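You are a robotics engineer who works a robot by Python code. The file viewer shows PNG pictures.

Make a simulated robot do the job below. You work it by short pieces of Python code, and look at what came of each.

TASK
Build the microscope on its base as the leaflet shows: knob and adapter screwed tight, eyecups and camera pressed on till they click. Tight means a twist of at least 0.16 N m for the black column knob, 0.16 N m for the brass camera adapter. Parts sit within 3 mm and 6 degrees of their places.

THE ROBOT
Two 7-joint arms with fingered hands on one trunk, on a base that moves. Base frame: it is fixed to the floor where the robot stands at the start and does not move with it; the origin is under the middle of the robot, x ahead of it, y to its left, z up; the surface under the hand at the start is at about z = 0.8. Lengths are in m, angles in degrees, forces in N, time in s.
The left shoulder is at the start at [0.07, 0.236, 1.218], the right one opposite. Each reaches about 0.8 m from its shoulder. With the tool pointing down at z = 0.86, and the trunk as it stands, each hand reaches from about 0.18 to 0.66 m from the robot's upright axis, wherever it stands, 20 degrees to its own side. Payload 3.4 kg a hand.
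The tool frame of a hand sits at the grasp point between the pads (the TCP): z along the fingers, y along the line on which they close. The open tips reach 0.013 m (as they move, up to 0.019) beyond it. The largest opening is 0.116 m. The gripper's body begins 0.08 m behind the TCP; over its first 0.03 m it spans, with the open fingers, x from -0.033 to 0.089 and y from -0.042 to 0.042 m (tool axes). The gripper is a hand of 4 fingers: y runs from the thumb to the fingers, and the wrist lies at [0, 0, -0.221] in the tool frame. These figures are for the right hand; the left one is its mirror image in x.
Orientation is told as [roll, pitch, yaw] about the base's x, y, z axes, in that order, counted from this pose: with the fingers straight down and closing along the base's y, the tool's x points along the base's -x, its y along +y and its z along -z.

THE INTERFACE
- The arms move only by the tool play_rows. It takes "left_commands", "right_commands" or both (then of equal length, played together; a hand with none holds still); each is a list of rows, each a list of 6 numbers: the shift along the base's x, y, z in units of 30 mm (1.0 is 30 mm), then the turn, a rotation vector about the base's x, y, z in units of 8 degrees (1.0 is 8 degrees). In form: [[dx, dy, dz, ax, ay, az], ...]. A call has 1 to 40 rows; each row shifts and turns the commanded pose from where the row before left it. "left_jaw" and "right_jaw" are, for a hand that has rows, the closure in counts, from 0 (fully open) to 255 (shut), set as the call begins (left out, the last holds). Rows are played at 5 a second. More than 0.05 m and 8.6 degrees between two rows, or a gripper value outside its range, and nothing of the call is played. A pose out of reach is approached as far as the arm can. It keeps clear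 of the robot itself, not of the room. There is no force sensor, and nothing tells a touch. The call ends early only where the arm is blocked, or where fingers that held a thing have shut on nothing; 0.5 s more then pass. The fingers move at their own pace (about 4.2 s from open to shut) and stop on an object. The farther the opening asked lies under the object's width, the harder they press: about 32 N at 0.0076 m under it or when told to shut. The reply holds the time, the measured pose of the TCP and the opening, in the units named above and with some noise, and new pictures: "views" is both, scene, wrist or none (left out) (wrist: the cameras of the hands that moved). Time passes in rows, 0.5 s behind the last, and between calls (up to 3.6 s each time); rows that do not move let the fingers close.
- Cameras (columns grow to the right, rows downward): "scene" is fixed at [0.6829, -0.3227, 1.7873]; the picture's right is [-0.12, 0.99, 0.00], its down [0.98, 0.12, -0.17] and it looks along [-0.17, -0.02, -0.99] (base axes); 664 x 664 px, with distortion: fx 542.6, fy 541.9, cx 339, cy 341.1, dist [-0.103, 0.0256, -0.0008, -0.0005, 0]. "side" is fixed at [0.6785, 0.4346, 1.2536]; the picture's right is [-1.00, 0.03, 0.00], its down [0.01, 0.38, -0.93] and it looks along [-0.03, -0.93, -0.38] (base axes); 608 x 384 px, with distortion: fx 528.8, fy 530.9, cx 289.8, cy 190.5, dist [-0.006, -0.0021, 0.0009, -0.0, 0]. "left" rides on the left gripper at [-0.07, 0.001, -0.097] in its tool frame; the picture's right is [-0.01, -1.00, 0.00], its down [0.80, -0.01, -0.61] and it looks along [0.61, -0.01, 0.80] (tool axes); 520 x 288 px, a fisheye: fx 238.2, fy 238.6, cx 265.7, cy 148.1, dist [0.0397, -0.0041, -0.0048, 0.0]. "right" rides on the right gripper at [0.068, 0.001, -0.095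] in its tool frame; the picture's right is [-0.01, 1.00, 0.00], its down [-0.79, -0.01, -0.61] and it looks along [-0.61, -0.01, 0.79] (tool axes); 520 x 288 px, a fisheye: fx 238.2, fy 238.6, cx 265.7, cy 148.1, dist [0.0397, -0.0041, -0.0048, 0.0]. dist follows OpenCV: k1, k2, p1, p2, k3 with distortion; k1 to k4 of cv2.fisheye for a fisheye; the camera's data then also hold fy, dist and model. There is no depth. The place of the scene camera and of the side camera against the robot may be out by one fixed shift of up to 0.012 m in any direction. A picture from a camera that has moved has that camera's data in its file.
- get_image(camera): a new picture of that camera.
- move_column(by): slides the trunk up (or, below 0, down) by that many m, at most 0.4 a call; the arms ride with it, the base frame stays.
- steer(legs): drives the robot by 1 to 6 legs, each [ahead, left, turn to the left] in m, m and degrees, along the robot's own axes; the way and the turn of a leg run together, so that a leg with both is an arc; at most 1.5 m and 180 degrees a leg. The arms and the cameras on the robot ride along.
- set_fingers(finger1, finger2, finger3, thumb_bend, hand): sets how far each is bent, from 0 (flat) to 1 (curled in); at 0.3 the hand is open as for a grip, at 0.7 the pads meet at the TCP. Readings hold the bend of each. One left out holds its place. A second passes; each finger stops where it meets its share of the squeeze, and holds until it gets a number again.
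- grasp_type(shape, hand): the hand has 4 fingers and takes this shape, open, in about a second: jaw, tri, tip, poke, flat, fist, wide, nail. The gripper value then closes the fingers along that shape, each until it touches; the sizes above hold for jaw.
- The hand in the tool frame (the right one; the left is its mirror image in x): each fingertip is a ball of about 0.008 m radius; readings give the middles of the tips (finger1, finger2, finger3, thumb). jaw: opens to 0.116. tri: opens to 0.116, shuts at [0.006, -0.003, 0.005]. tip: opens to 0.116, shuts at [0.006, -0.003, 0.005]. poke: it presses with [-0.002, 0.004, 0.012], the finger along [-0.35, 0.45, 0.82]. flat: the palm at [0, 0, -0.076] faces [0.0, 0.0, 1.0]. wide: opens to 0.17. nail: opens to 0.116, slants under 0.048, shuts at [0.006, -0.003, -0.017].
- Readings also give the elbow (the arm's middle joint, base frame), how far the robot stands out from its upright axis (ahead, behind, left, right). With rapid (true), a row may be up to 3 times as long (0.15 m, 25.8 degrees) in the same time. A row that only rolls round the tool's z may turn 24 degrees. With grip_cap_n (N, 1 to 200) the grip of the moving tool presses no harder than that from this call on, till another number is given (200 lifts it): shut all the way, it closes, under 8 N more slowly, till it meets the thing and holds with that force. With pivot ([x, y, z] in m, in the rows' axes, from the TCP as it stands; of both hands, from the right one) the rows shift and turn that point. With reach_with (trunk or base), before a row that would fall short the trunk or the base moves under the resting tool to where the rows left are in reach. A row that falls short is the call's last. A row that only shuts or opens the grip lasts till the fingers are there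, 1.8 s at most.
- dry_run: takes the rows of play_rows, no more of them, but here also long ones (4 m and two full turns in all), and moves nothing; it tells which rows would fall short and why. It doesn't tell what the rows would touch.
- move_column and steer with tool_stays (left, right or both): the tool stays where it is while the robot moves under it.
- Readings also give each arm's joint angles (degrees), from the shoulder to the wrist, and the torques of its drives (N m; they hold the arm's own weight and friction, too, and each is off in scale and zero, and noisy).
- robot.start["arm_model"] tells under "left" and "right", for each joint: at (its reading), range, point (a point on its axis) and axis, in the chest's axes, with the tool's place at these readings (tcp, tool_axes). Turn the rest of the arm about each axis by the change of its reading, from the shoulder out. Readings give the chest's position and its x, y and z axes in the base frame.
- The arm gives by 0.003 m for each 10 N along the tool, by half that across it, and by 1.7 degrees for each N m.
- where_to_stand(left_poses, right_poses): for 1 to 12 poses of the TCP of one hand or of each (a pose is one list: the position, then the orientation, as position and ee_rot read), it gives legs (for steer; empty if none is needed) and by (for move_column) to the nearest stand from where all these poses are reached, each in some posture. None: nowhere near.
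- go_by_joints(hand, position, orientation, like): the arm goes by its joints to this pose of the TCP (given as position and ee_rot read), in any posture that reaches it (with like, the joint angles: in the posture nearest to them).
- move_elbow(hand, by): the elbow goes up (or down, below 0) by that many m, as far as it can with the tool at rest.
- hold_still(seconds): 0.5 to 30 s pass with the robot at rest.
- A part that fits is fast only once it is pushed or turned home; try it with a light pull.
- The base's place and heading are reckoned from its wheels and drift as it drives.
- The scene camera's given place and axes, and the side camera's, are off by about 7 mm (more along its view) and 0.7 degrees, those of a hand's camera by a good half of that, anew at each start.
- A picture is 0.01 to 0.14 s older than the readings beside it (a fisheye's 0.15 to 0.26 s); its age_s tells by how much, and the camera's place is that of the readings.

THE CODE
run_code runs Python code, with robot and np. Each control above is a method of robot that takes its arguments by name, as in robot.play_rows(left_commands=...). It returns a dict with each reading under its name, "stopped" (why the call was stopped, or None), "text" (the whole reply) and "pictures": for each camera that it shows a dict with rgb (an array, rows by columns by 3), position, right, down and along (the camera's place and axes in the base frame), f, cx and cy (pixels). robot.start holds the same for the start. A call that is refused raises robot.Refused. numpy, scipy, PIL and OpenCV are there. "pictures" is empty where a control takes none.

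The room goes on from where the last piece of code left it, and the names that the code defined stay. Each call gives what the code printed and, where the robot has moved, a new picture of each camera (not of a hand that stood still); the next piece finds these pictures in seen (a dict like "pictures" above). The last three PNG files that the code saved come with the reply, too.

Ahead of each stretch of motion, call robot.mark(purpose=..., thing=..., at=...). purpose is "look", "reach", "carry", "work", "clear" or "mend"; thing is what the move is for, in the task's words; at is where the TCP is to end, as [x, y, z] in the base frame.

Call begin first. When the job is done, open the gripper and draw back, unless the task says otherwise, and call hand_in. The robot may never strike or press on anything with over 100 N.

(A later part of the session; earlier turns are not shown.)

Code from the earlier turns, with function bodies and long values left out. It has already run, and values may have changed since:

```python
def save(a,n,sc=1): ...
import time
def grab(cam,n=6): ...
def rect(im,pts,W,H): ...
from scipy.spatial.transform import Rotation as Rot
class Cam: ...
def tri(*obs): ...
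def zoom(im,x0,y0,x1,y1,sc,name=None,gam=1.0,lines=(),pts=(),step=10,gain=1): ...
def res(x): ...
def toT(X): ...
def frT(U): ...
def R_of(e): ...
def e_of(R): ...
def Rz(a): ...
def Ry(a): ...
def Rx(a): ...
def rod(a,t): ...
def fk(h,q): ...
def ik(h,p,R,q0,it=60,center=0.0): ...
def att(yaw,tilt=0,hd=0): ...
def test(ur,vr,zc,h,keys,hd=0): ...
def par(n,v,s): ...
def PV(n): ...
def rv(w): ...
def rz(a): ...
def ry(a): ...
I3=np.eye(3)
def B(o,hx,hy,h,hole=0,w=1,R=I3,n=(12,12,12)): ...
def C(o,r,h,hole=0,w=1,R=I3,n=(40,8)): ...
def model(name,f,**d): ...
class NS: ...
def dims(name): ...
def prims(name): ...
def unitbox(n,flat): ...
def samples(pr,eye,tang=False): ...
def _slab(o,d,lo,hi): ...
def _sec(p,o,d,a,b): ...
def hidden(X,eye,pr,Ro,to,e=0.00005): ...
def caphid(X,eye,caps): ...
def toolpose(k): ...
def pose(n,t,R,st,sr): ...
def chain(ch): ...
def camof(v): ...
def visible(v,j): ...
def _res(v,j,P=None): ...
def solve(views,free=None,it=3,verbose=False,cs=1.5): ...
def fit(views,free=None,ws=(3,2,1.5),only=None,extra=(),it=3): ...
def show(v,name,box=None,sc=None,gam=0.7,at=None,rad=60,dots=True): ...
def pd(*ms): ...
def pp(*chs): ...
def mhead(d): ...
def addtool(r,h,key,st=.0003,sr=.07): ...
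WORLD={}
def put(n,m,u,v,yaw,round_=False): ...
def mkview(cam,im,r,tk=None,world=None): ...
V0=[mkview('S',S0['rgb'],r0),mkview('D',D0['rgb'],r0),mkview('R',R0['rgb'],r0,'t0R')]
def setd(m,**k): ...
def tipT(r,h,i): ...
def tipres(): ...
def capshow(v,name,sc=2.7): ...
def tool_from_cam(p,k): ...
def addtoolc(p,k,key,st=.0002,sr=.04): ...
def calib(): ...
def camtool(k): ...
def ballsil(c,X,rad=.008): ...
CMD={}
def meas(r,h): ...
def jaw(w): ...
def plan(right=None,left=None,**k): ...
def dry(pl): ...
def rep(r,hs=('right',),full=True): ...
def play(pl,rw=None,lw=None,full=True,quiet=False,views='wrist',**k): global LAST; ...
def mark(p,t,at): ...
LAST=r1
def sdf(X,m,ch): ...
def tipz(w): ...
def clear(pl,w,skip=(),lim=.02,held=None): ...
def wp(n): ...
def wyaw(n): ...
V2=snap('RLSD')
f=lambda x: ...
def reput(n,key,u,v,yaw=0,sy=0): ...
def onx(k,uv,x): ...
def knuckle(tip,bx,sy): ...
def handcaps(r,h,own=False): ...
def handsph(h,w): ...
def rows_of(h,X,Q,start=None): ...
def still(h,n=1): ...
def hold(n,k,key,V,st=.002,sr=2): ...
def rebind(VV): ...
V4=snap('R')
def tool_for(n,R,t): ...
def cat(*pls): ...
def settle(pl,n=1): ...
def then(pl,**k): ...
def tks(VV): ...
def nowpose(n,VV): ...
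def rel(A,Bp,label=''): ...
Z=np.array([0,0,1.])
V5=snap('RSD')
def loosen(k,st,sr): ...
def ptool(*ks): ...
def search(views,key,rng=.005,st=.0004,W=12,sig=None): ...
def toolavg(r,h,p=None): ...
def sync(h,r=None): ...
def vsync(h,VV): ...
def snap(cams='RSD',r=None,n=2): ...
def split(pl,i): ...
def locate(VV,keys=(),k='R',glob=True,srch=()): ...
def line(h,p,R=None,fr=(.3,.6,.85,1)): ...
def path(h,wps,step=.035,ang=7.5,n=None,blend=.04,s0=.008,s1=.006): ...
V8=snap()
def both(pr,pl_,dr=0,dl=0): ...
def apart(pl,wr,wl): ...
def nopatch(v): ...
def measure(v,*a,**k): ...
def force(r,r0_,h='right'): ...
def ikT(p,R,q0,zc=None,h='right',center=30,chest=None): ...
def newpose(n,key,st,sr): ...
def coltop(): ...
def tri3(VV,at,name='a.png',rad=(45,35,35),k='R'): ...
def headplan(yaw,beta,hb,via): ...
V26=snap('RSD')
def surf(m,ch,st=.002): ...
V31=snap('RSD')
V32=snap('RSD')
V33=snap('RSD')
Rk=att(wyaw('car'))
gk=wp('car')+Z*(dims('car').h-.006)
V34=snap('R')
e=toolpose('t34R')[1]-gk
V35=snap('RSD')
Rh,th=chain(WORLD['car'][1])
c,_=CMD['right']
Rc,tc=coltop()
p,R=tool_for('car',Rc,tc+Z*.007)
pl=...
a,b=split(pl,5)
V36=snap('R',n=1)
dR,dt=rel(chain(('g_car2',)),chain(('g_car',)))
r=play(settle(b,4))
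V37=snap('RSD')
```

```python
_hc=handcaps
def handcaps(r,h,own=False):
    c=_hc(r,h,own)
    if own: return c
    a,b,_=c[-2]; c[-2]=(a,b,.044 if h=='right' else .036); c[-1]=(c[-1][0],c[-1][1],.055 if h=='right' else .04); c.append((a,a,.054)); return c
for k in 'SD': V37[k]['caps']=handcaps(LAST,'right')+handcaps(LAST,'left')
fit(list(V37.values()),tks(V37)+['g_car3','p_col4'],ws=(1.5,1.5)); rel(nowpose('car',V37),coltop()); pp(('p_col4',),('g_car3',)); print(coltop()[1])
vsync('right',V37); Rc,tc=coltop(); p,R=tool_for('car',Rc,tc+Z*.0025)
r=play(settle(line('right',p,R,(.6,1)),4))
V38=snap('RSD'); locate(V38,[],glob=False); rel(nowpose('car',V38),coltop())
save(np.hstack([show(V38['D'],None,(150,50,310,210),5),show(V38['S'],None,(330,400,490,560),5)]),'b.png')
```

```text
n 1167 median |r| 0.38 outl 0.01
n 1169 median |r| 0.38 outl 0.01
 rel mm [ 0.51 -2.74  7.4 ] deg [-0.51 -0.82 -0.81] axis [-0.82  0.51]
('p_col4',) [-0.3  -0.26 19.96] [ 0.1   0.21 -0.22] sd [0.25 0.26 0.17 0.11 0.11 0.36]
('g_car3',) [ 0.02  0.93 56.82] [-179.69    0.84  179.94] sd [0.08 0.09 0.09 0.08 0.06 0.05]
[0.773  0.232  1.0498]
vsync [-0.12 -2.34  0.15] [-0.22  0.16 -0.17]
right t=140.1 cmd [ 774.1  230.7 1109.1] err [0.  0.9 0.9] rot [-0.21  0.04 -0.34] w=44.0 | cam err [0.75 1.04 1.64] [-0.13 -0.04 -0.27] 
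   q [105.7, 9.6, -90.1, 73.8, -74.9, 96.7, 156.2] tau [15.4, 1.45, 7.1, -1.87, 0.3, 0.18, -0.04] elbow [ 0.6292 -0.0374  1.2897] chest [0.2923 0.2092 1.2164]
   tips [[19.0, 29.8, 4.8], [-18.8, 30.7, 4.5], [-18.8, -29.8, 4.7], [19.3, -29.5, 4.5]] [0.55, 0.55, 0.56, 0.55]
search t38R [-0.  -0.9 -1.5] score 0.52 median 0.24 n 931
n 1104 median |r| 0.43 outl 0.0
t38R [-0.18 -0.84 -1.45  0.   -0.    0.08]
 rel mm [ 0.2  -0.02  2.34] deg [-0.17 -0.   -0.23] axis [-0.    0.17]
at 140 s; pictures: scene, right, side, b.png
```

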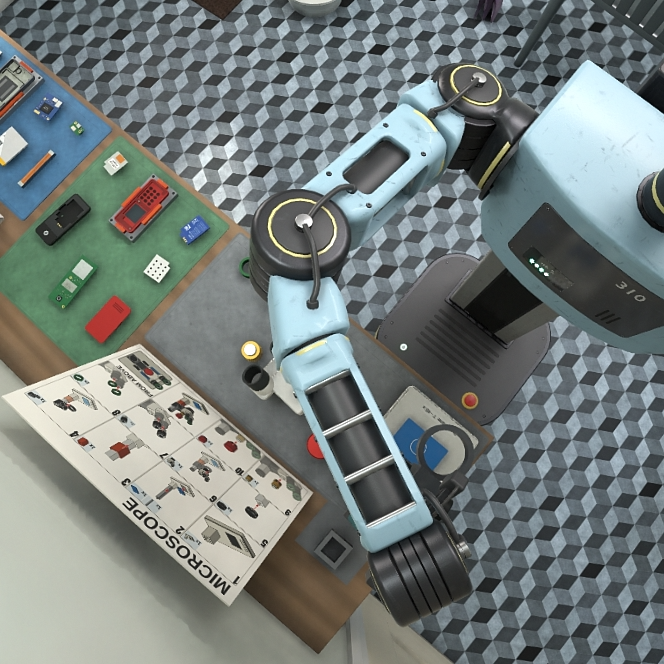

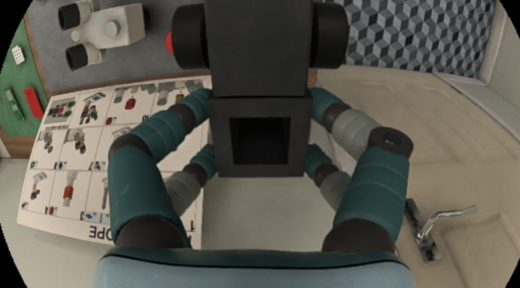

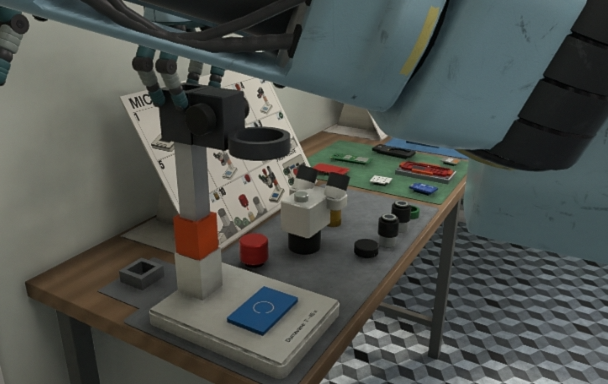

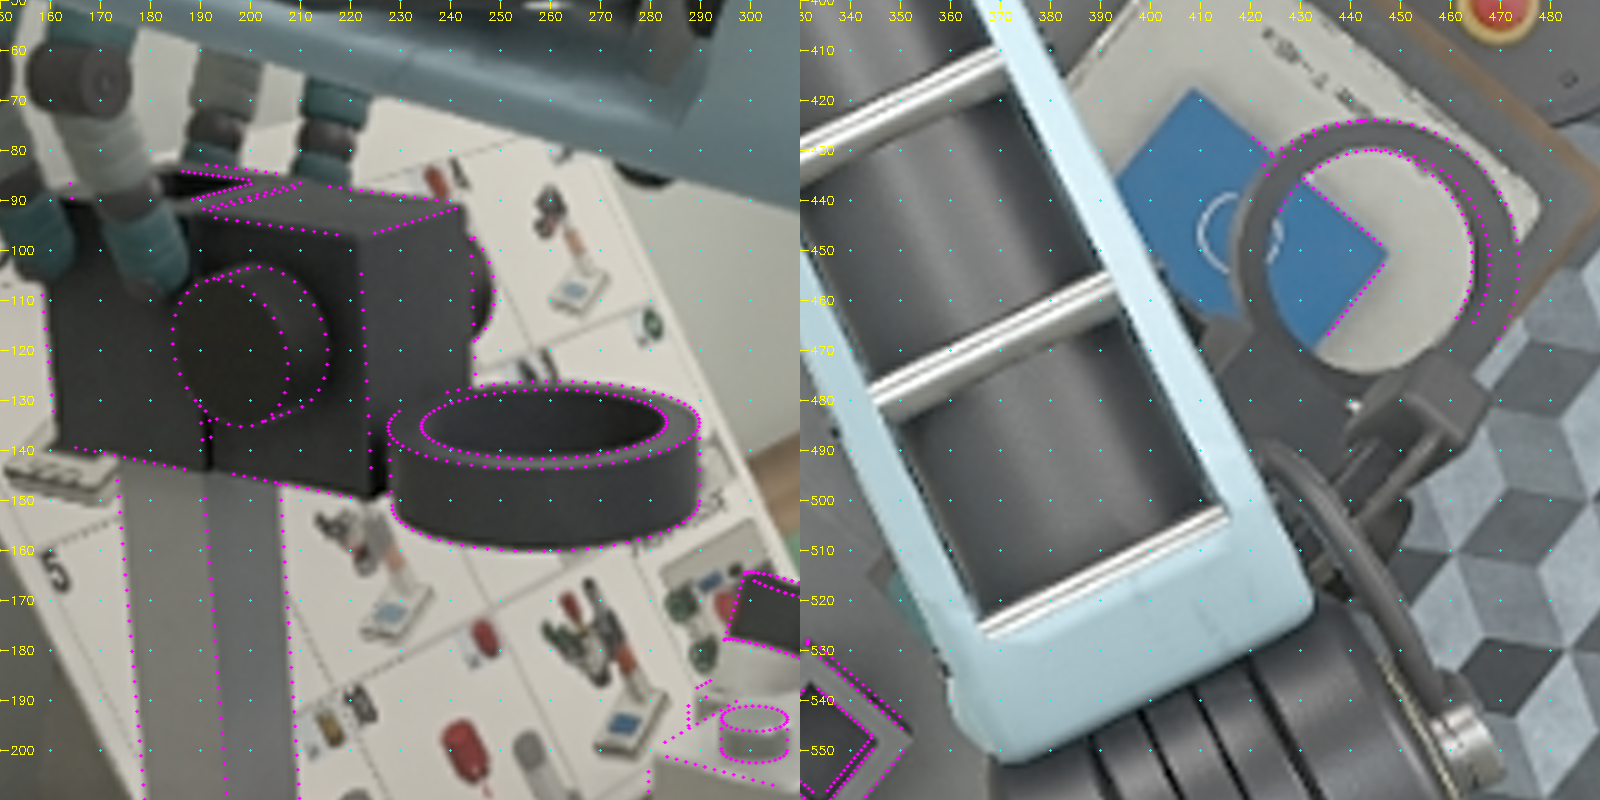

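```python
c,R=CMD['right']; c=c+[-.0002,.0001,0]
r=play(settle({'right':(np.array([c-Z*z for z in (.001,.0025,.0045,.007)]),np.array([R]*4))},4)); print(force(r,V38['R']['r']))
V39=snap('RSD'); locate(V39,[],glob=False); rel(nowpose('car',V39),coltop())
```

```text
right t=142.3 cmd [ 773.9  230.8 1102.1] err [1.  1.2 1.8] rot [-0.11 -0.16 -0.14] w=44.0 | cam err [0.64 0.53 1.48] [-0.04 -0.07 -0.14] 
   q [105.1, 10.0, -90.5, 74.6, -75.3, 96.0, 156.5] tau [15.55, 1.15, 7.1, -1.78, 0.32, 0.17, -0.02] elbow [ 0.6269 -0.0388  1.2888] chest [0.2923 0.2092 1.2164]
   tips [[19.0, 29.8, 4.8], [-18.8, 30.7, 4.5], [-18.8, -29.8, 4.7], [19.3, -29.5, 4.5]] [0.55, 0.55, 0.56, 0.55]
[ 0.1 -0.1 -0. ]
search t39R [-0.9 -1.2 -1.8] score 0.50 median 0.22 n 924
n 1096 median |r| 0.39 outl 0.0
t39R [-0.79 -1.09 -2.13 -0.1   0.04 -0.11]
 rel mm [-0.03 -0.34 -4.98] deg [-0.18 -0.08 -0.25] axis [-0.08  0.18]
at 142 s; pictures: scene, right, side
```

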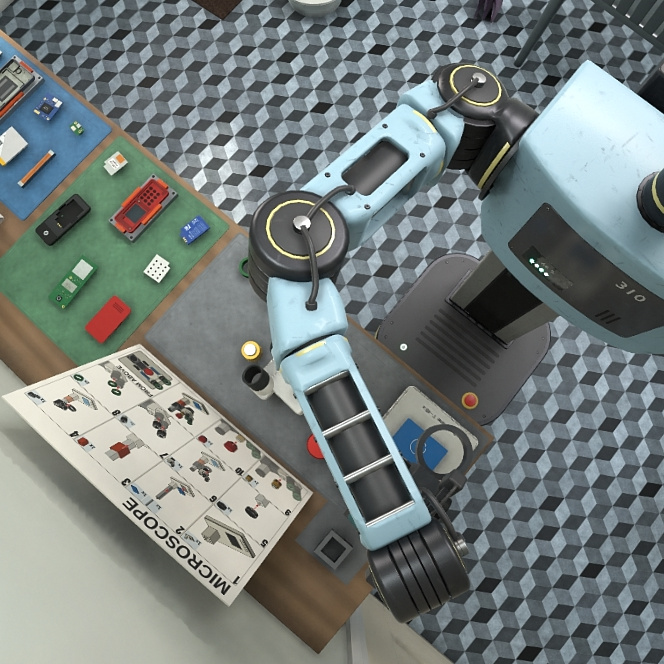

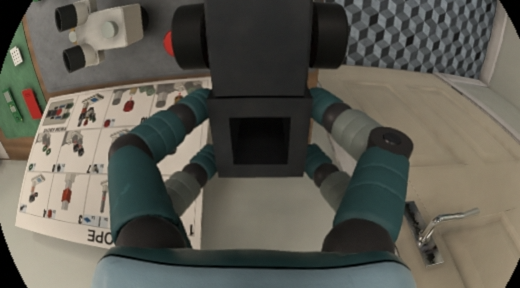

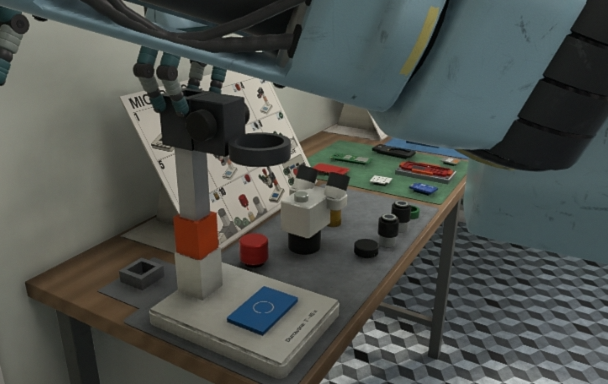

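```python
vsync('right',V39); Rb,tb=chain(WORLD['base'][1]); db=dims('base'); cseat=tb+Z*(db.sh+dims('collar').h)
p,R=tool_for('car',Rb,cseat-Z*.0015)
pl=plan(right=[(p,R)],step=.012,s0=.004,s1=.002); a,b=split(pl,7)
r=play(a); F=force(r,V39['R']['r']); print(F); assert np.abs(F).max()<10
r=play(settle(b,3)); print(force(r,V39['R']['r']))
V40=snap('RSD'); newpose('car','g_car4',.001,1); newpose('col','p_col5',[.0003,.0003,.0002],[.2,.2,.7]); newpose('collar','p_collar3',[.0005,.0005,0],[0,0,1]); rebind(V40); locate(V40,['g_car4','p_col5','p_collar3'],glob=False); rel(nowpose('car',V40),(Rb,cseat)); pp(('p_col5',)); tri3(V40,cseat+[-.04,0,.04],rad=(110,70,70))
```

```text
vsync [ 0.07 -0.25 -0.47] [-0.18 -0.08 -0.25]
right t=144.5 cmd [ 773.6  231.1 1040.2] err [0.9 1.4 2.8] rot [ 0.23 -0.1   0.13] w=44.0 | cam err [-0.14  1.48  1.45] [ 0.19 -0.01  0.22] 
   q [99.7, 11.1, -94.1, 78.3, -79.4, 89.7, 157.6] tau [15.03, 0.91, 7.56, -1.48, 0.41, -0.05, -0.04] elbow [ 0.6373 -0.0406  1.2594] chest [0.2923 0.209  1.2164]
   tips [[19.0, 29.8, 4.8], [-18.8, 30.7, 4.5], [-18.8, -29.8, 4.7], [19.3, -29.5, 4.5]] [0.55, 0.55, 0.56, 0.55]
[ 0.1 -1.1  0.1]
right t=147.1 cmd [773.3 231.5 997. ] err [0.7 2.1 2.4] rot [ 0.2  -0.14  0.43] w=44.0 | cam err [0.53 0.9  2.93] [ 0.07 -0.17  0.36] 
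   q [96.0, 11.2, -96.8, 79.4, -82.5, 85.4, 157.8] tau [14.12, -0.35, 6.52, -0.44, 0.48, 0.05, 0.02] elbow [ 0.6375 -0.0471  1.2419] chest [0.2921 0.2091 1.2164]
   tips [[19.0, 29.8, 4.8], [-18.8, 30.7, 4.5], [-18.8, -29.8, 4.7], [19.3, -29.5, 4.5]] [0.55, 0.55, 0.56, 0.55]
[ 1.  -1.1  3. ]
search t40R [-0.9 -1.5 -0.6] score 0.46 median 0.19 n 942
n 1136 median |r| 0.39 outl 0.01
t40R [-0.67 -1.54 -1.22 -0.13  0.09 -0.04]
 rel mm [-0.14  0.04  0.04] deg [ 0.1  -0.08  0.23] axis [-0.08 -0.1 ]
('p_col5',) [-0.46 -0.32 20.28] [-0.1   0.05  0.38] sd [0.27 0.25 0.12 0.07 0.08 0.19]
at 148 s; pictures: scene, right, side, a.png
```

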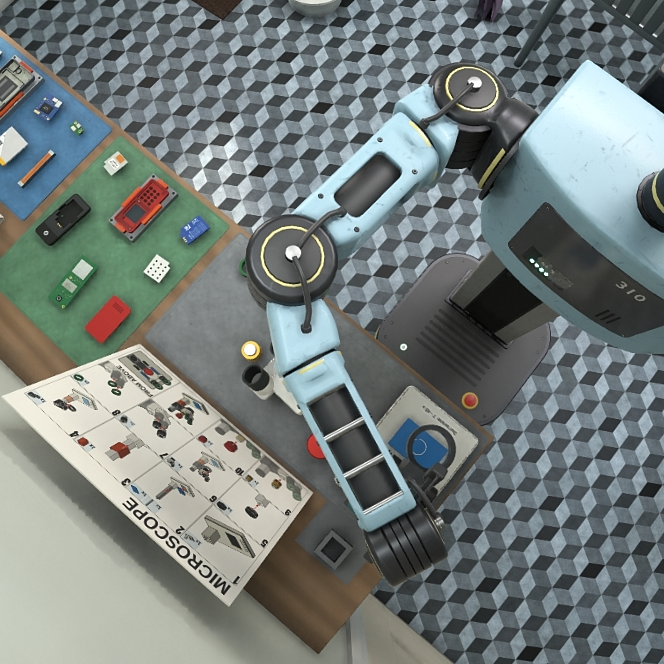

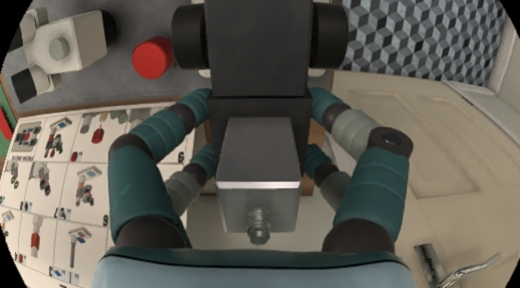

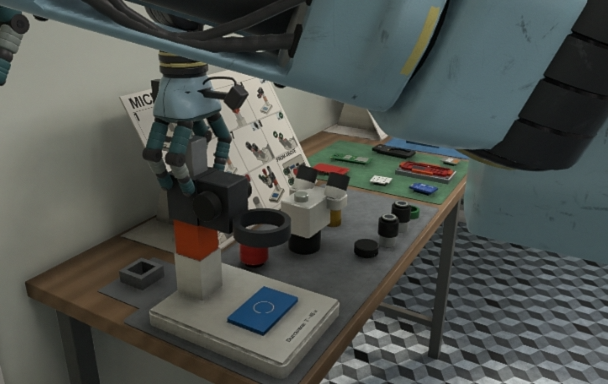

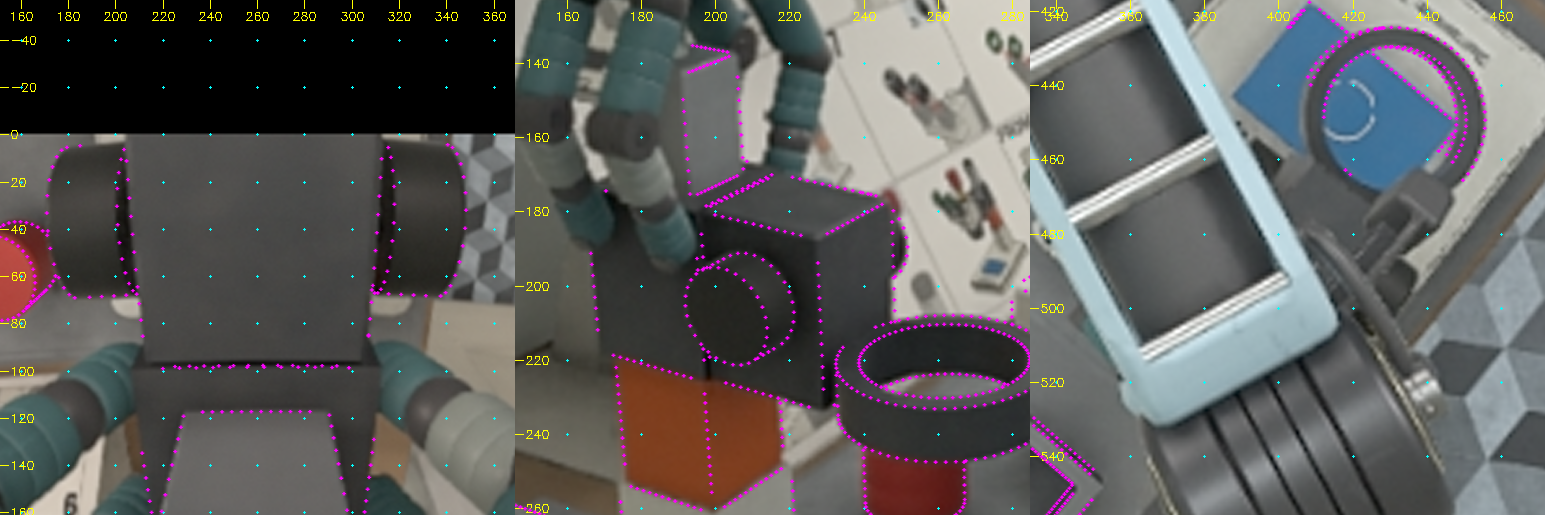

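```python
c,R=CMD['right']; mark('clear','carrier',c+Z*.1)
r=play(settle({'right':(np.array([c-Z*.0005]),np.array([R]))},1),rw=.068)
pose('p_car4',[0,0,db.sh+dims('collar').h],I3,[.0007,.0007,.0005],[.5,.7,1.5]); WORLD['car']=('car',('tab','p_base','p_car4')); newpose('col','p_col6',[.0005,.0005,.0002],[.4,.4,1]); newpose('collar','p_collar4',[.0005,.0005,0],[0,0,1])
def scan(p,w,yaws,skip=(),h='right'):
    S_,N_=handsph(h,w)
    for y in yaws:
        P=S_[:,:3]@att(y).T+p; o=[]
        for n,(m,ch) in WORLD.items():
            if ch[0][0]=='@' or n in skip: continue
            d=np.min([sdf(P+Z*z,m,ch) for z in np.arange(0,.1,.005)],0)-S_[:,3]
            if d.min()<.02: o.append('%s-%s %.0f'%(n,N_[d.argmin()],d.min()*1000))
        print(y,o)
pd('knob'); gk=wp('knob')+Z*.018; scan(gk,.038,range(0,360,15),('knob',))
```

```text
right t=149.8 cmd [773.3 231.5 996.5] err [-0.1  3.   2.3] rot [ 0.09 -0.04  0.33] w=66.5 | cam err [0.84 1.49 0.75] [ 0.02 -0.02  0.42] 
   q [95.8, 11.0, -96.9, 79.1, -82.6, 85.3, 157.7] tau [13.57, 0.39, 5.76, -0.79, 0.06, 0.08, -0.01] elbow [ 0.6378 -0.0444  1.2429] chest [0.2916 0.2098 1.2163]
   tips [[19.2, 41.5, 5.3], [-18.9, 42.2, 3.9], [-19.4, -41.6, 3.6], [18.8, -41.8, 3.5]] [0.46, 0.47, 0.47, 0.48]
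knob r=20.76(0.02) z=6.00(0.06) h=19.89(0.05)
0 ['ep2-mid -11', 'head-fin 8']
15 ['ep2-mid -12', 'head-prox 10']
30 ['ep2-mid -5', 'head-prox -2']
45 ['ep2-mid 6', 'head-prox -8']
60 ['ep2-tip 14', 'head-prox -11']
75 ['head-prox -11']
90 ['ep2-tip 14', 'head-prox -8']
105 ['ep2-mid 5', 'head-prox -11']
120 ['ep2-mid -5', 'head-prox -11']
135 ['ep2-mid -12', 'head-cam -5']
150 ['ep2-mid -11', 'head-cam -16']
165 ['ep2-mid -2', 'head-cam -26']
180 ['ep2-mid -11', 'head-cam -10']
195 ['ep2-mid -12', 'head-cam 6']
210 ['ep2-mid -5', 'head-prox -2']
225 ['ep2-mid 6', 'head-prox -8']
240 ['ep2-tip 14', 'head-prox -11']
255 ['head-prox -11']
270 ['ep2-tip 14', 'head-prox -8']
285 ['ep2-mid 5', 'head-prox -11']
300 ['ep2-mid -5', 'head-prox -11']
315 ['ep2-mid -12', 'head-prox -1']
330 ['ep2-mid -11', 'head-fin 6']
345 ['ep2-mid -2', 'head-fin 4']
at 150 s; pictures: scene, right, side
```

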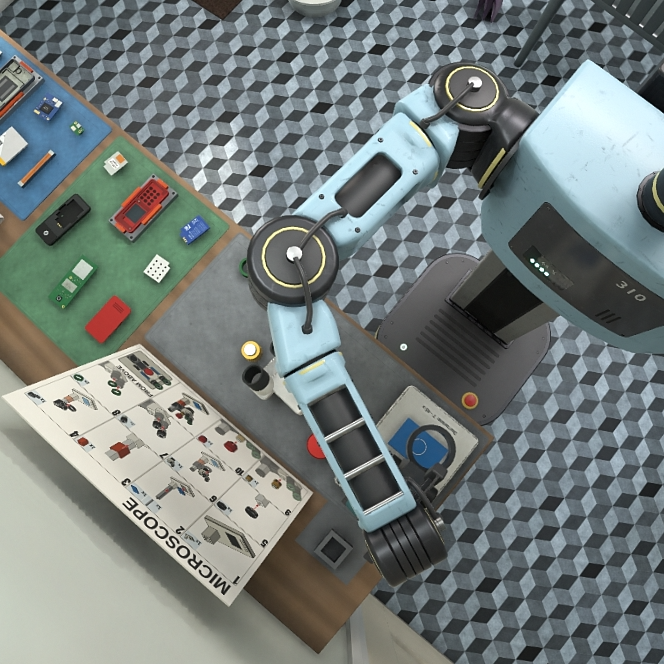

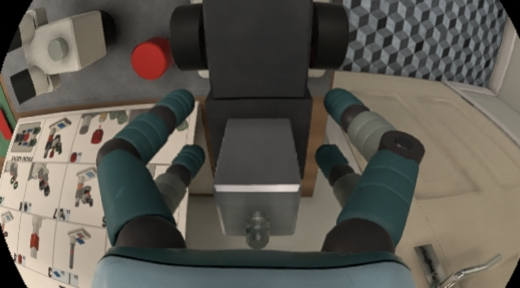

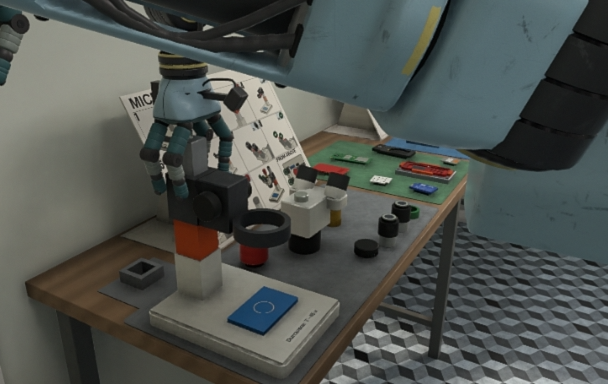

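```python
def stat(p,R,w,skip=(),h='right',lim=.015):
    S_,N_=handsph(h,w); P=S_[:,:3]@R.T+p; o=[]
    for n,(m,ch) in WORLD.items():
        if ch[0][0]=='@' or n in skip: continue
        d=sdf(P,m,ch)-S_[:,3]
        if d.min()<lim: o.append('%s-%s %.1f'%(n,N_[d.argmin()],d.min()*1000))
    return o
for y in range(210,300,10): print(y,stat(gk,att(y),.034,('knob',)),stat(gk,att(y),.05,('knob',)),stat(gk+Z*.018,att(y),.034,('knob',)))
kp=wp('knob')+Z*.008
save(np.vstack([np.hstack([show(v,None,at=kp,rad=rd,sc=250/rd,gam=.45,dots=False)[:495,:495] for v,rd in row]) for row in (((V0[1],20),(V2['R'],40),(V4['R'],45)),((V5['R'],30),(V26['R'],35),(V31['R'],40)))]),'a.png')
zoom(V8['R']['im'],415,95,475,175,10,'b.png',.6)
```

```text
210 ['ep2-mid -4.5', 'head-prox 1.4'] ['ep2-mid -4.4', 'head-prox -0.0'] ['ep2-mid -2.4', 'head-prox -1.6']
220 ['ep2-mid 2.4', 'head-prox -2.1'] ['ep2-mid 3.1', 'head-prox -4.0'] ['ep2-mid 2.8', 'head-prox -6.0']
230 ['ep2-mid 8.5', 'head-prox -4.4'] ['ep2-mid 10.3', 'head-prox -6.6'] ['ep2-mid 8.5', 'head-prox -8.9']
240 ['ep2-tip 14.4', 'head-prox -5.3'] ['head-prox -7.8'] ['ep2-tip 13.6', 'head-prox -10.4']
250 ['head-prox -5.1'] ['head-prox -7.6'] ['head-prox -10.4']
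260 ['head-prox -2.9'] ['head-prox -5.5'] ['head-prox -8.2']
270 ['ep2-tip 13.9', 'head-prox -2.1'] ['head-prox -4.7'] ['ep2-tip 13.2', 'head-prox -7.5']
280 ['ep2-mid 8.0', 'head-prox -4.3'] ['ep2-mid 9.7', 'head-prox -7.0'] ['ep2-mid 8.0', 'head-prox -9.8']
290 ['ep2-mid 1.9', 'head-prox -5.3'] ['ep2-mid 2.6', 'head-prox -7.9'] ['ep2-mid 2.3', 'head-prox -10.6']
at 150 s; pictures: a.png, b.png
```

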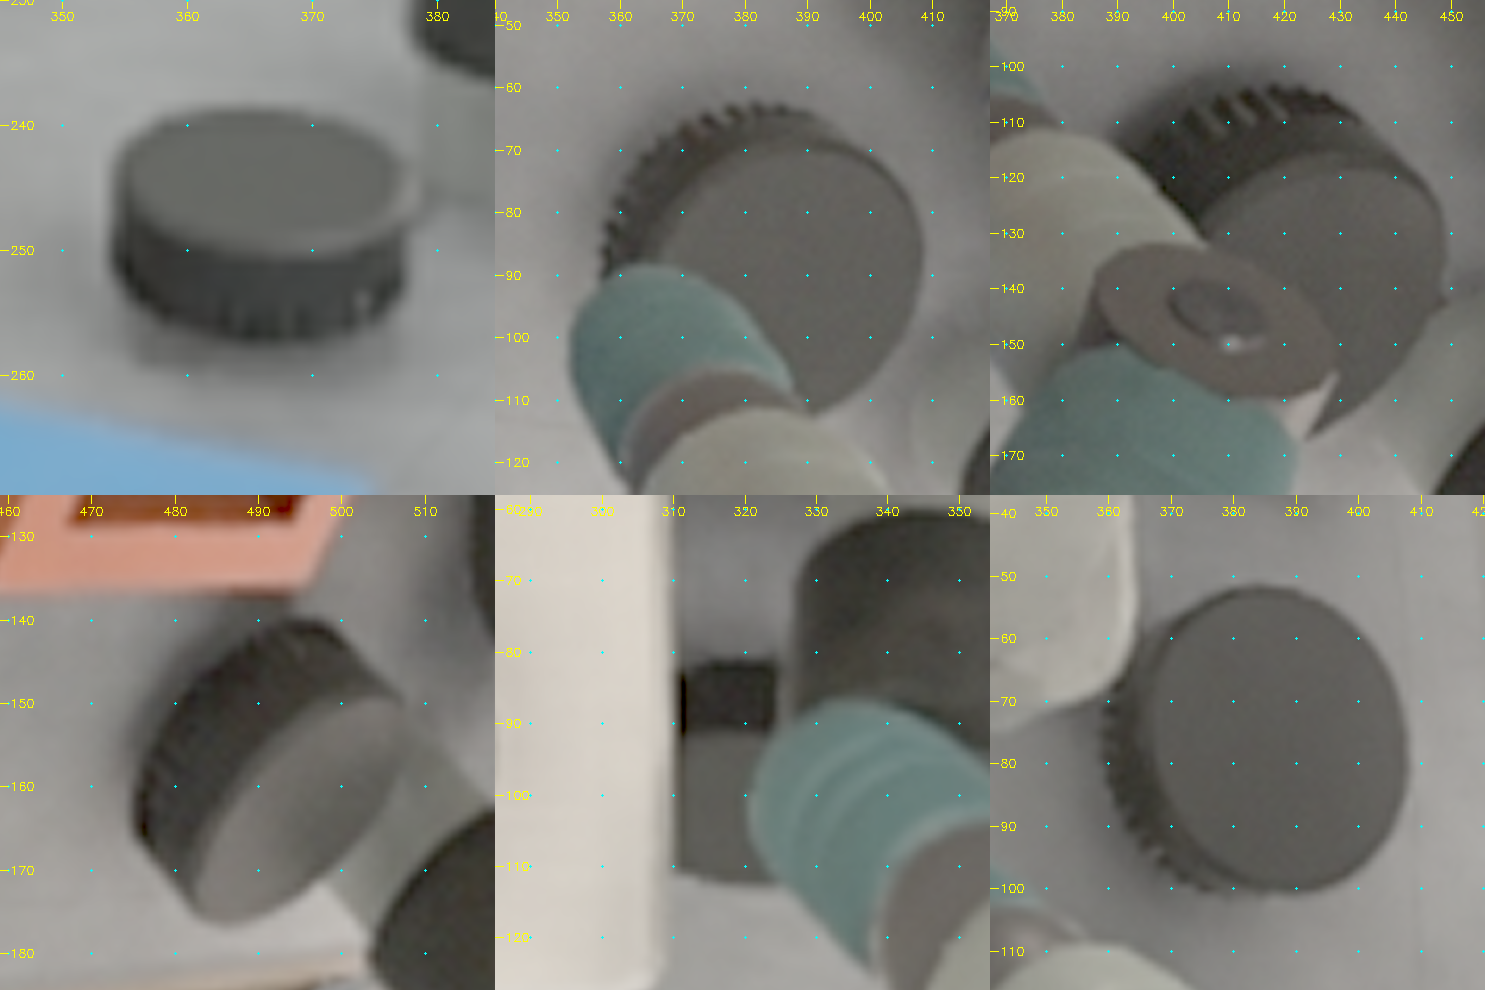

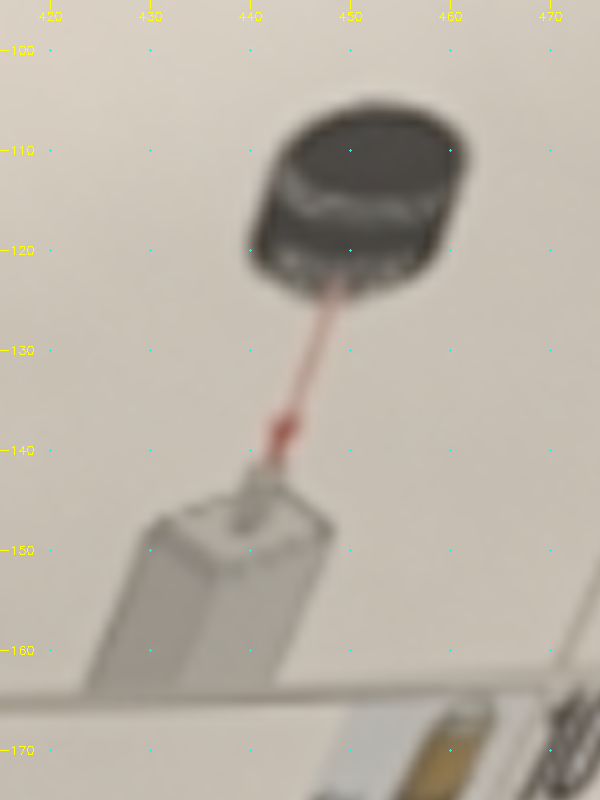

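```python
S_,N_=handsph('right',.036); kc=wp('knob')+Z*.013
for tl in (5,8,11):
    best=[]
    for y in range(200,310,5):
        for hd in range(-90,50,15):
            R=att(y,tl,hd); P=(S_[:,:3]-[0,0,.005])@R.T+kc
            best.append((round(min((sdf(P,*WORLD[n])-S_[:,3]).min() for n in ('head','ep2'))*1000,1),y,hd))
    print(tl,[(float(a),b,c_) for a,b,c_ in sorted(best)[::-1][:8]])
```

```text
5 [(0.7, 265, 0), (0.5, 260, -60), (0.4, 265, -15), (0.4, 220, -15), (0.2, 260, -75), (0.1, 220, 0), (0.1, 215, -75), (0.0, 265, 15)]
8 [(1.8, 265, -15), (1.7, 265, 0), (1.1, 265, -30), (1.1, 260, -45), (1.0, 260, -60), (0.7, 265, 15), (0.6, 270, 45), (0.6, 270, 30)]
11 [(3.9, 265, -15), (3.5, 265, 0), (2.9, 265, -30), (2.9, 260, -45), (2.5, 270, 0), (2.4, 270, 15), (2.3, 265, 15), (2.3, 260, -30)]
at 150 s; pictures: none, as the robot has not moved
```

```python
exec(open('h2.py').read().split('def handsph')[1].split('CROT')[0].join(['def handsph','']).replace('.0135,.012','.011,.011').replace('.009,.0105','.009,.0095'))
sync('right'); c,R=CMD['right']
def kp_(tl,off): R=att(266,tl,-5); return (kc-R[:,2]*.005+np.array(off),R)
up=plan(right=[(c+Z*.11,None),((.70,.09,1.10),att(90)),((.62,.02,1.0),att(200,8,-5)),kp_(18,[-.025,.005,.09]),kp_(18,[-.008,0,.035])],step=.028,ang=8.4,s0=.006,s1=.005,blend=.03)
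print(len(up['right'][0])); a,b=split(up,6); clear(a,.066,lim=.02); clear(up,.035,lim=.04,skip=('car','col'))
old=dict(CMD); CMD['right']=kp_(18,[-.008,0,.035]); clear(plan(right=[kp_(12,[-.001,0,.012]),kp_(6,[0,0,0])],step=.008,ang=3),.035); CMD['right']=kp_(6,[0,0,0]); clear(line('right',CMD['right'][0]+Z*.015),.022); CMD.update(old)
dry({'right':(up['right'][0][::-2][::-1],up['right'][1][::-2][::-1])})
```

```text
42
right clear: ['col-palm 11.2mm@0.0', 'car-tip 7.1mm@0.0']
right clear: ['knob-tip 17.9mm@42.0', 'ep2-tip 17.7mm@42.0', 'head-prox 22.5mm@42.0', 'table-tip 32.0mm@42.0']
right clear: ['knob-tip 2.6mm@5.0', 'ep2-tip 15.7mm@3.5', 'head-prox 3.2mm@5.5', 'table-tip 2.3mm@6.0']
right clear: ['knob-tip -2.0mm@0.0', 'ep2-tip 13.7mm@2.5', 'head-prox 4.4mm@2.2', 'table-tip 3.0mm@0.0']
21 rows right hand would fall short: row 15, 16, 17, 18, 19, 20, 21 (row 15: joint 4 at its end (1 is at the shoulder); short by 0.005 m and 3.0 degrees; another posture of the arm reaches the last pose; with reach_with the robot looks for a place from which the rows are in reach)
right fingertips at the last pose, as now bent (base frame): [[0.545, -0.366, 0.863], [0.522, -0.396, 0.865], [0.459, -0.347, 0.839], [0.482, -0.317, 0.838]]
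at 150 s; pictures: scene, side
```

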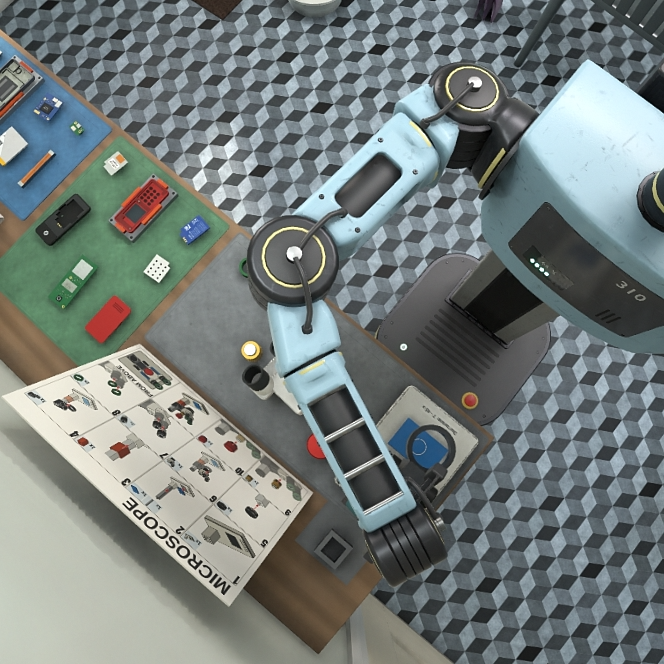

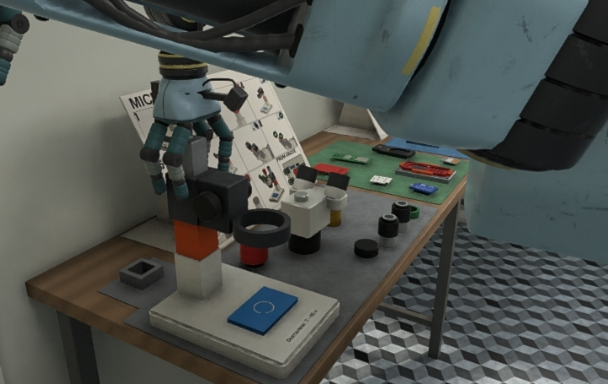

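```python
r=robot.move_column(by=0.12); LAST=r; print(r['text']); sync('right'); sync('left'); c,R=CMD['right']
def kp_(tl,off): R=att(86,tl,-5); return (kc-R[:,2]*.005+np.array(off),R)
up=plan(right=[((.70,.10,1.11),att(35,4,-5)),((.61,.0,.99),att(75,12,-5)),kp_(16,[-.022,.003,.085]),kp_(16,[-.008,0,.035])],step=.028,ang=7,s0=.008,s1=.004,blend=.03)
clear(up,.066,lim=.035); clear(up,.035,lim=.035); dry(then(up,right=[kp_(12,[-.001,0,.012]),kp_(6,[0,0,0])]))
```

```text
t: 152.0
left_position: [0.9339, -0.0365, 1.2901]
left_ee_rot: [-0.2, 0.3, -32.5]
left_width: 0.0179
left_shape: jaw
left_bend: [0.65, 0.65, 0.65, 0.65]
left_fingertips: [[-0.0181, 0.0155, 0.0049], [0.0184, 0.0153, 0.0033], [0.0188, -0.0165, 0.0035], [-0.0192, -0.0138, 0.0035]]
left_joint angles: [111.6, 44.6, -90.1, 79.5, -77.1, 107.5, -53.9]
left_joint torques: [15.04, -2.51, 7.73, -0.47, 0.02, 0.12, -0.05]
left_elbow: [0.7961, 0.223, 1.4136]
right_position: [0.7752, -0.2289, 1.1169]
right_ee_rot: [0.4, 0.8, -31.9]
right_width: 0.0665
right_shape: jaw
right_bend: [0.46, 0.47, 0.47, 0.48]
right_fingertips: [[0.0192, 0.0415, 0.0053], [-0.0189, 0.0422, 0.0039], [-0.0194, -0.0416, 0.0036], [0.0188, -0.0418, 0.0035]]
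right_joint angles: [96.3, 11.0, -97.6, 79.2, -82.0, 84.8, 157.8]
right_joint torques: [14.16, 0.81, 5.84, -0.82, 0.12, 0.12, 0.01]
right_elbow: [0.5107, -0.386, 1.3639]
trunk travel left (down, up): [-0.844, 0.096]
robot x, y, heading: [0.3528, 0.0171, -31.4]
stands out: [0.617, 0.263, 0.473, 0.324]
chest position: [0.3595, 0.0155, 1.3371]
chest axes: [[0.8516, -0.5241, -0.0035], [0.5241, 0.8516, -0.001], [0.0035, -0.001, 1.0]]
right clear: ['knob-tip 26.4mm@21.0', 'ep2-tip 26.7mm@21.0', 'head-mid 13.6mm@21.0', 'table-tip 28.6mm@21.0']
right clear: ['knob-tip 18.7mm@21.0', 'ep2-tip 17.8mm@21.0', 'head-prox 20.4mm@21.0', 'table-tip 32.9mm@21.0']
26 rows every row is in reach
right fingertips at the last pose, as now bent (base frame): [[0.464, -0.351, 0.812], [0.487, -0.321, 0.813], [0.553, -0.371, 0.822], [0.53, -0.401, 0.822]]
at 152 s; pictures: scene, right, left, side
```

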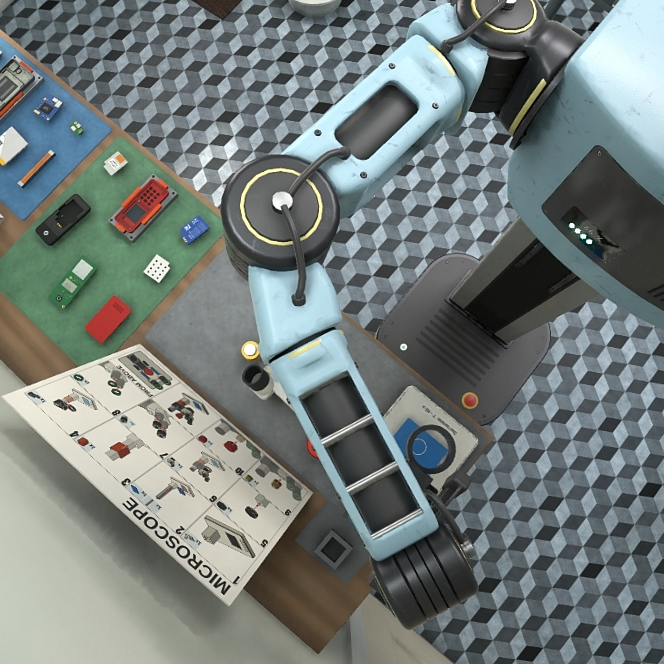

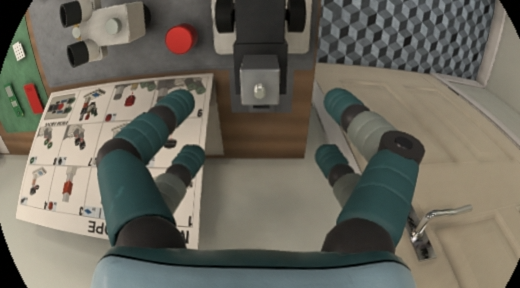

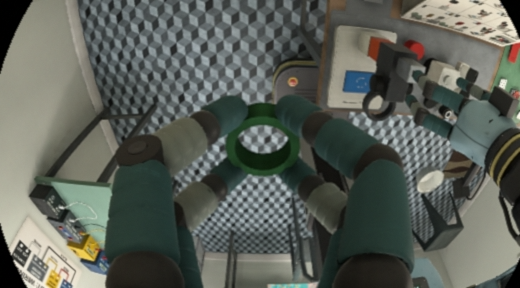

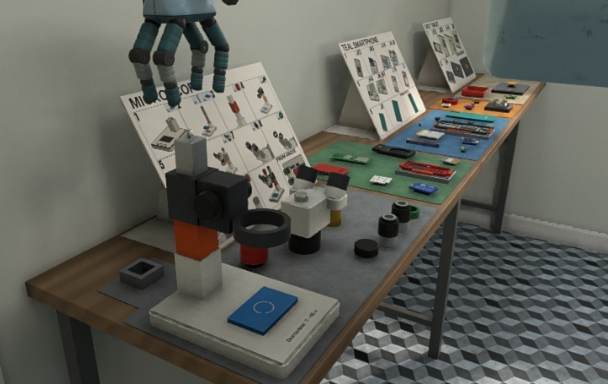

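```python
mark('reach','black column knob',kc); r=play(settle(up,3),rw=.035)
t0=time.time(); V41=snap('RSD'); locate(V41,['p_car4','p_col6','p_collar4'],glob=True); print(time.time()-t0); pp(('p_car4',),('p_col6',),('p_collar4',),WORLD['knob'][1],WORLD['head'][1]); print(coltop()[1]); show(V41['R'],'a.png'); show(V41['D'],'b.png',(280,120,440,280),dots=False)
```

```text
right t=158.4 cmd [614.2 -21.9 855.6] err [ 0.5 -0.9  1. ] rot [-0.02  0.1  -0.16] w=35.4 | cam err [ 0.86 -0.08  0.93] [0.   0.08 0.02] 
   q [65.8, 61.4, -124.0, 123.1, -156.8, 56.2, 97.9] tau [6.79, 1.78, 3.29, 2.47, -0.18, 0.11, -0.03] elbow [ 0.5038 -0.2481  1.2605] chest [0.2896 0.2084 1.3371]
   tips [[20.2, 24.5, 5.6], [-18.6, 26.6, 5.8], [-18.6, -26.0, 4.7], [18.9, -24.8, 3.8]] [0.58, 0.58, 0.58, 0.58]
search t41R [ 0.9  0.3 -0. ] score 0.39 median 0.14 n 509
n 1520 median |r| 0.42 outl 0.02
n 62121 median |r| 0.33 outl 0.02
t41R [ 0.73  0.16  0.03 -0.09 -0.02  0.12]
13.46723222732544
('p_car4',) [ -0.1    0.44 139.42] [ 0.07 -0.49  0.44] sd [0.06 0.1  0.1  0.08 0.05 0.06]
('p_col6',) [-0.24 -0.2  20.28] [-0.07 -0.17 -0.03] sd [0.41 0.44 0.15 0.11 0.11 0.28]
('p_collar4',) [ 0.24 -0.73 84.23] [-0.   0.  -0.3] sd [0.14 0.14 0.   0.   0.   0.44]
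('tab', 'p_knob') [623.58 -21.97 802.73] [-0.  0.  0.] sd [0.19 0.19 0.   0.   0.   0.  ]
('tab', 'p_head3') [727.59   8.7  802.73] [ 0.13  0.11 87.94] sd [0.19 0.2  0.   0.06 0.04 0.05]
[0.7715 0.2327 1.05  ]
at 158 s; pictures: scene, right, side, a.png, b.png
```

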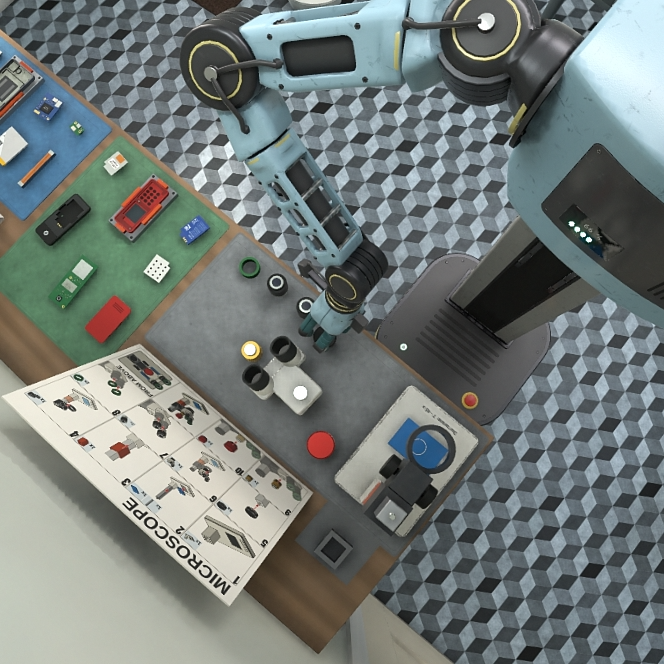

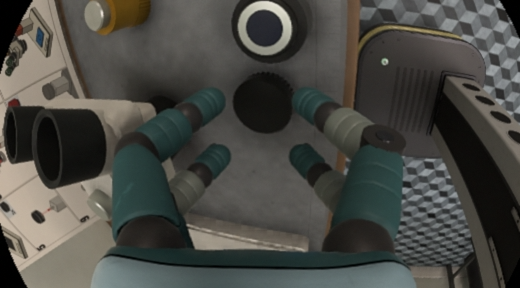

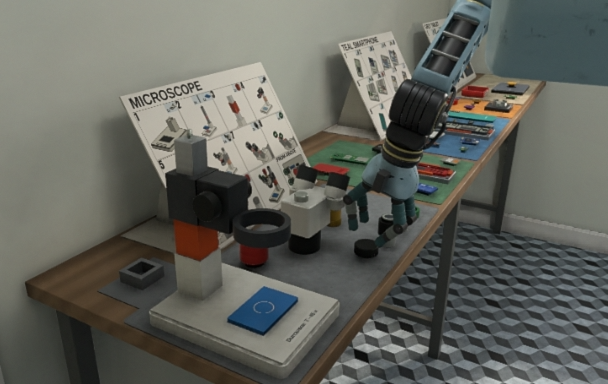

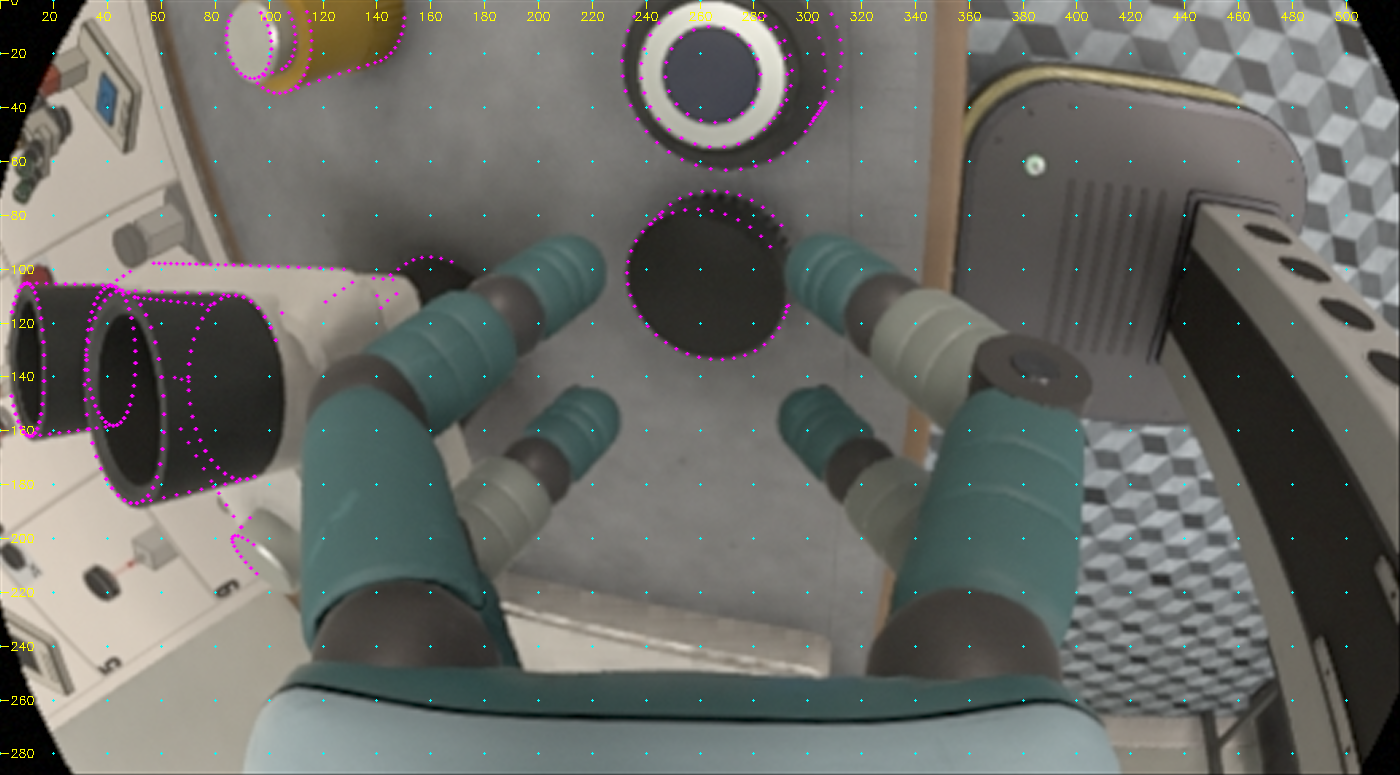

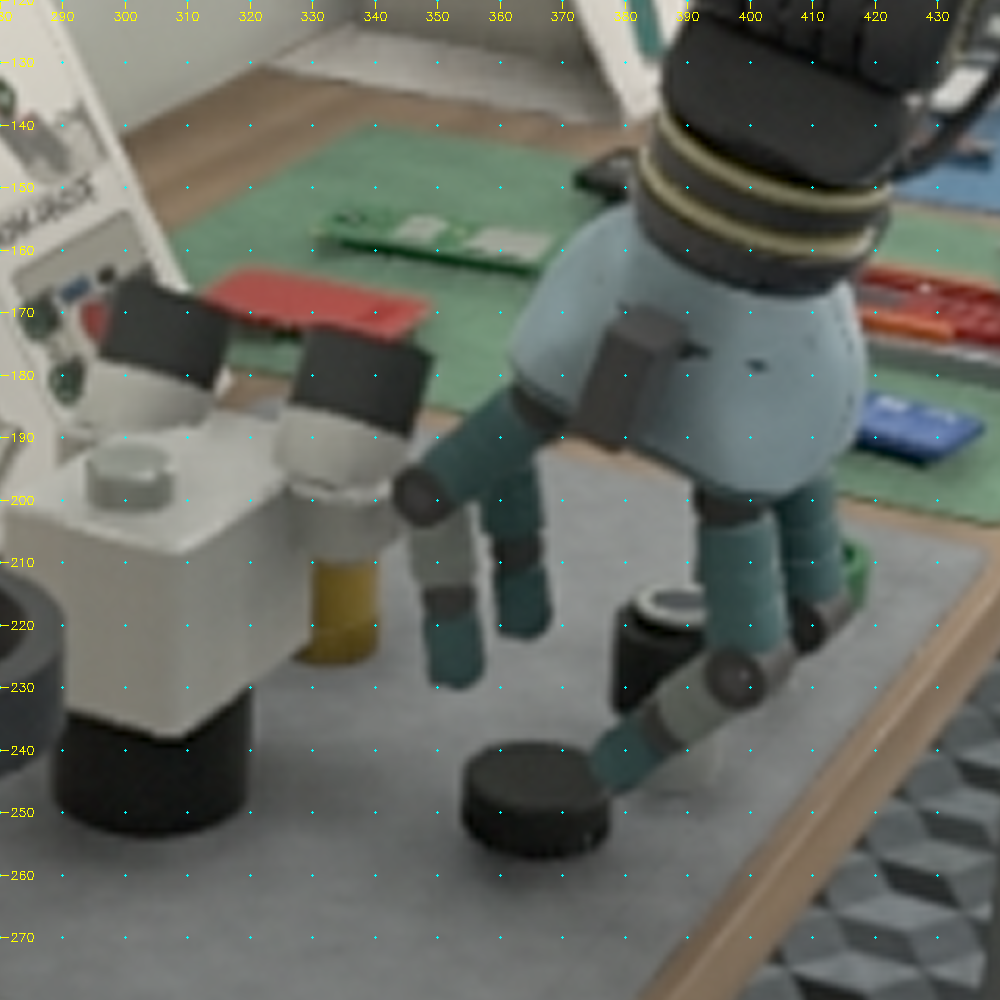

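```python
import os,inspect
print(WORLD)
show(V41['R'],'a.png'); show(V41['S'],'b.png',dots=False); show(V41['D'],'c.png',dots=False)
```

```text
{'base': ('base', ('tab', 'p_base')), 'col': ('col', ('tab', 'p_base', 'p_col6')), 'hold': ('hold', ('tab', 'p_hold')), 'collar': ('collar', ('tab', 'p_base', 'p_collar4')), 'plate': ('plate', ('tab', 'p_base', 'p_plate4')), 'car': ('car', ('tab', 'p_base', 'p_car4')), 'knob': ('knob', ('tab', 'p_knob')), 'ep1': ('ep', ('tab', 'p_ep1b')), 'ep2': ('ep', ('tab', 'p_ep2')), 'cup1': ('cup', ('tab', 'p_cup1')), 'cup2': ('cup', ('@L', 'g_cup2')), 'adp': ('adp', ('tab', 'p_adp2')), 'cam': ('cam', ('tab', 'p_cam')), 'head': ('head', ('tab', 'p_head3')), 'leaf': ('leaf', ('tab', 'p_leaf'))}
at 158 s; pictures: a.png, b.png, c.png
```

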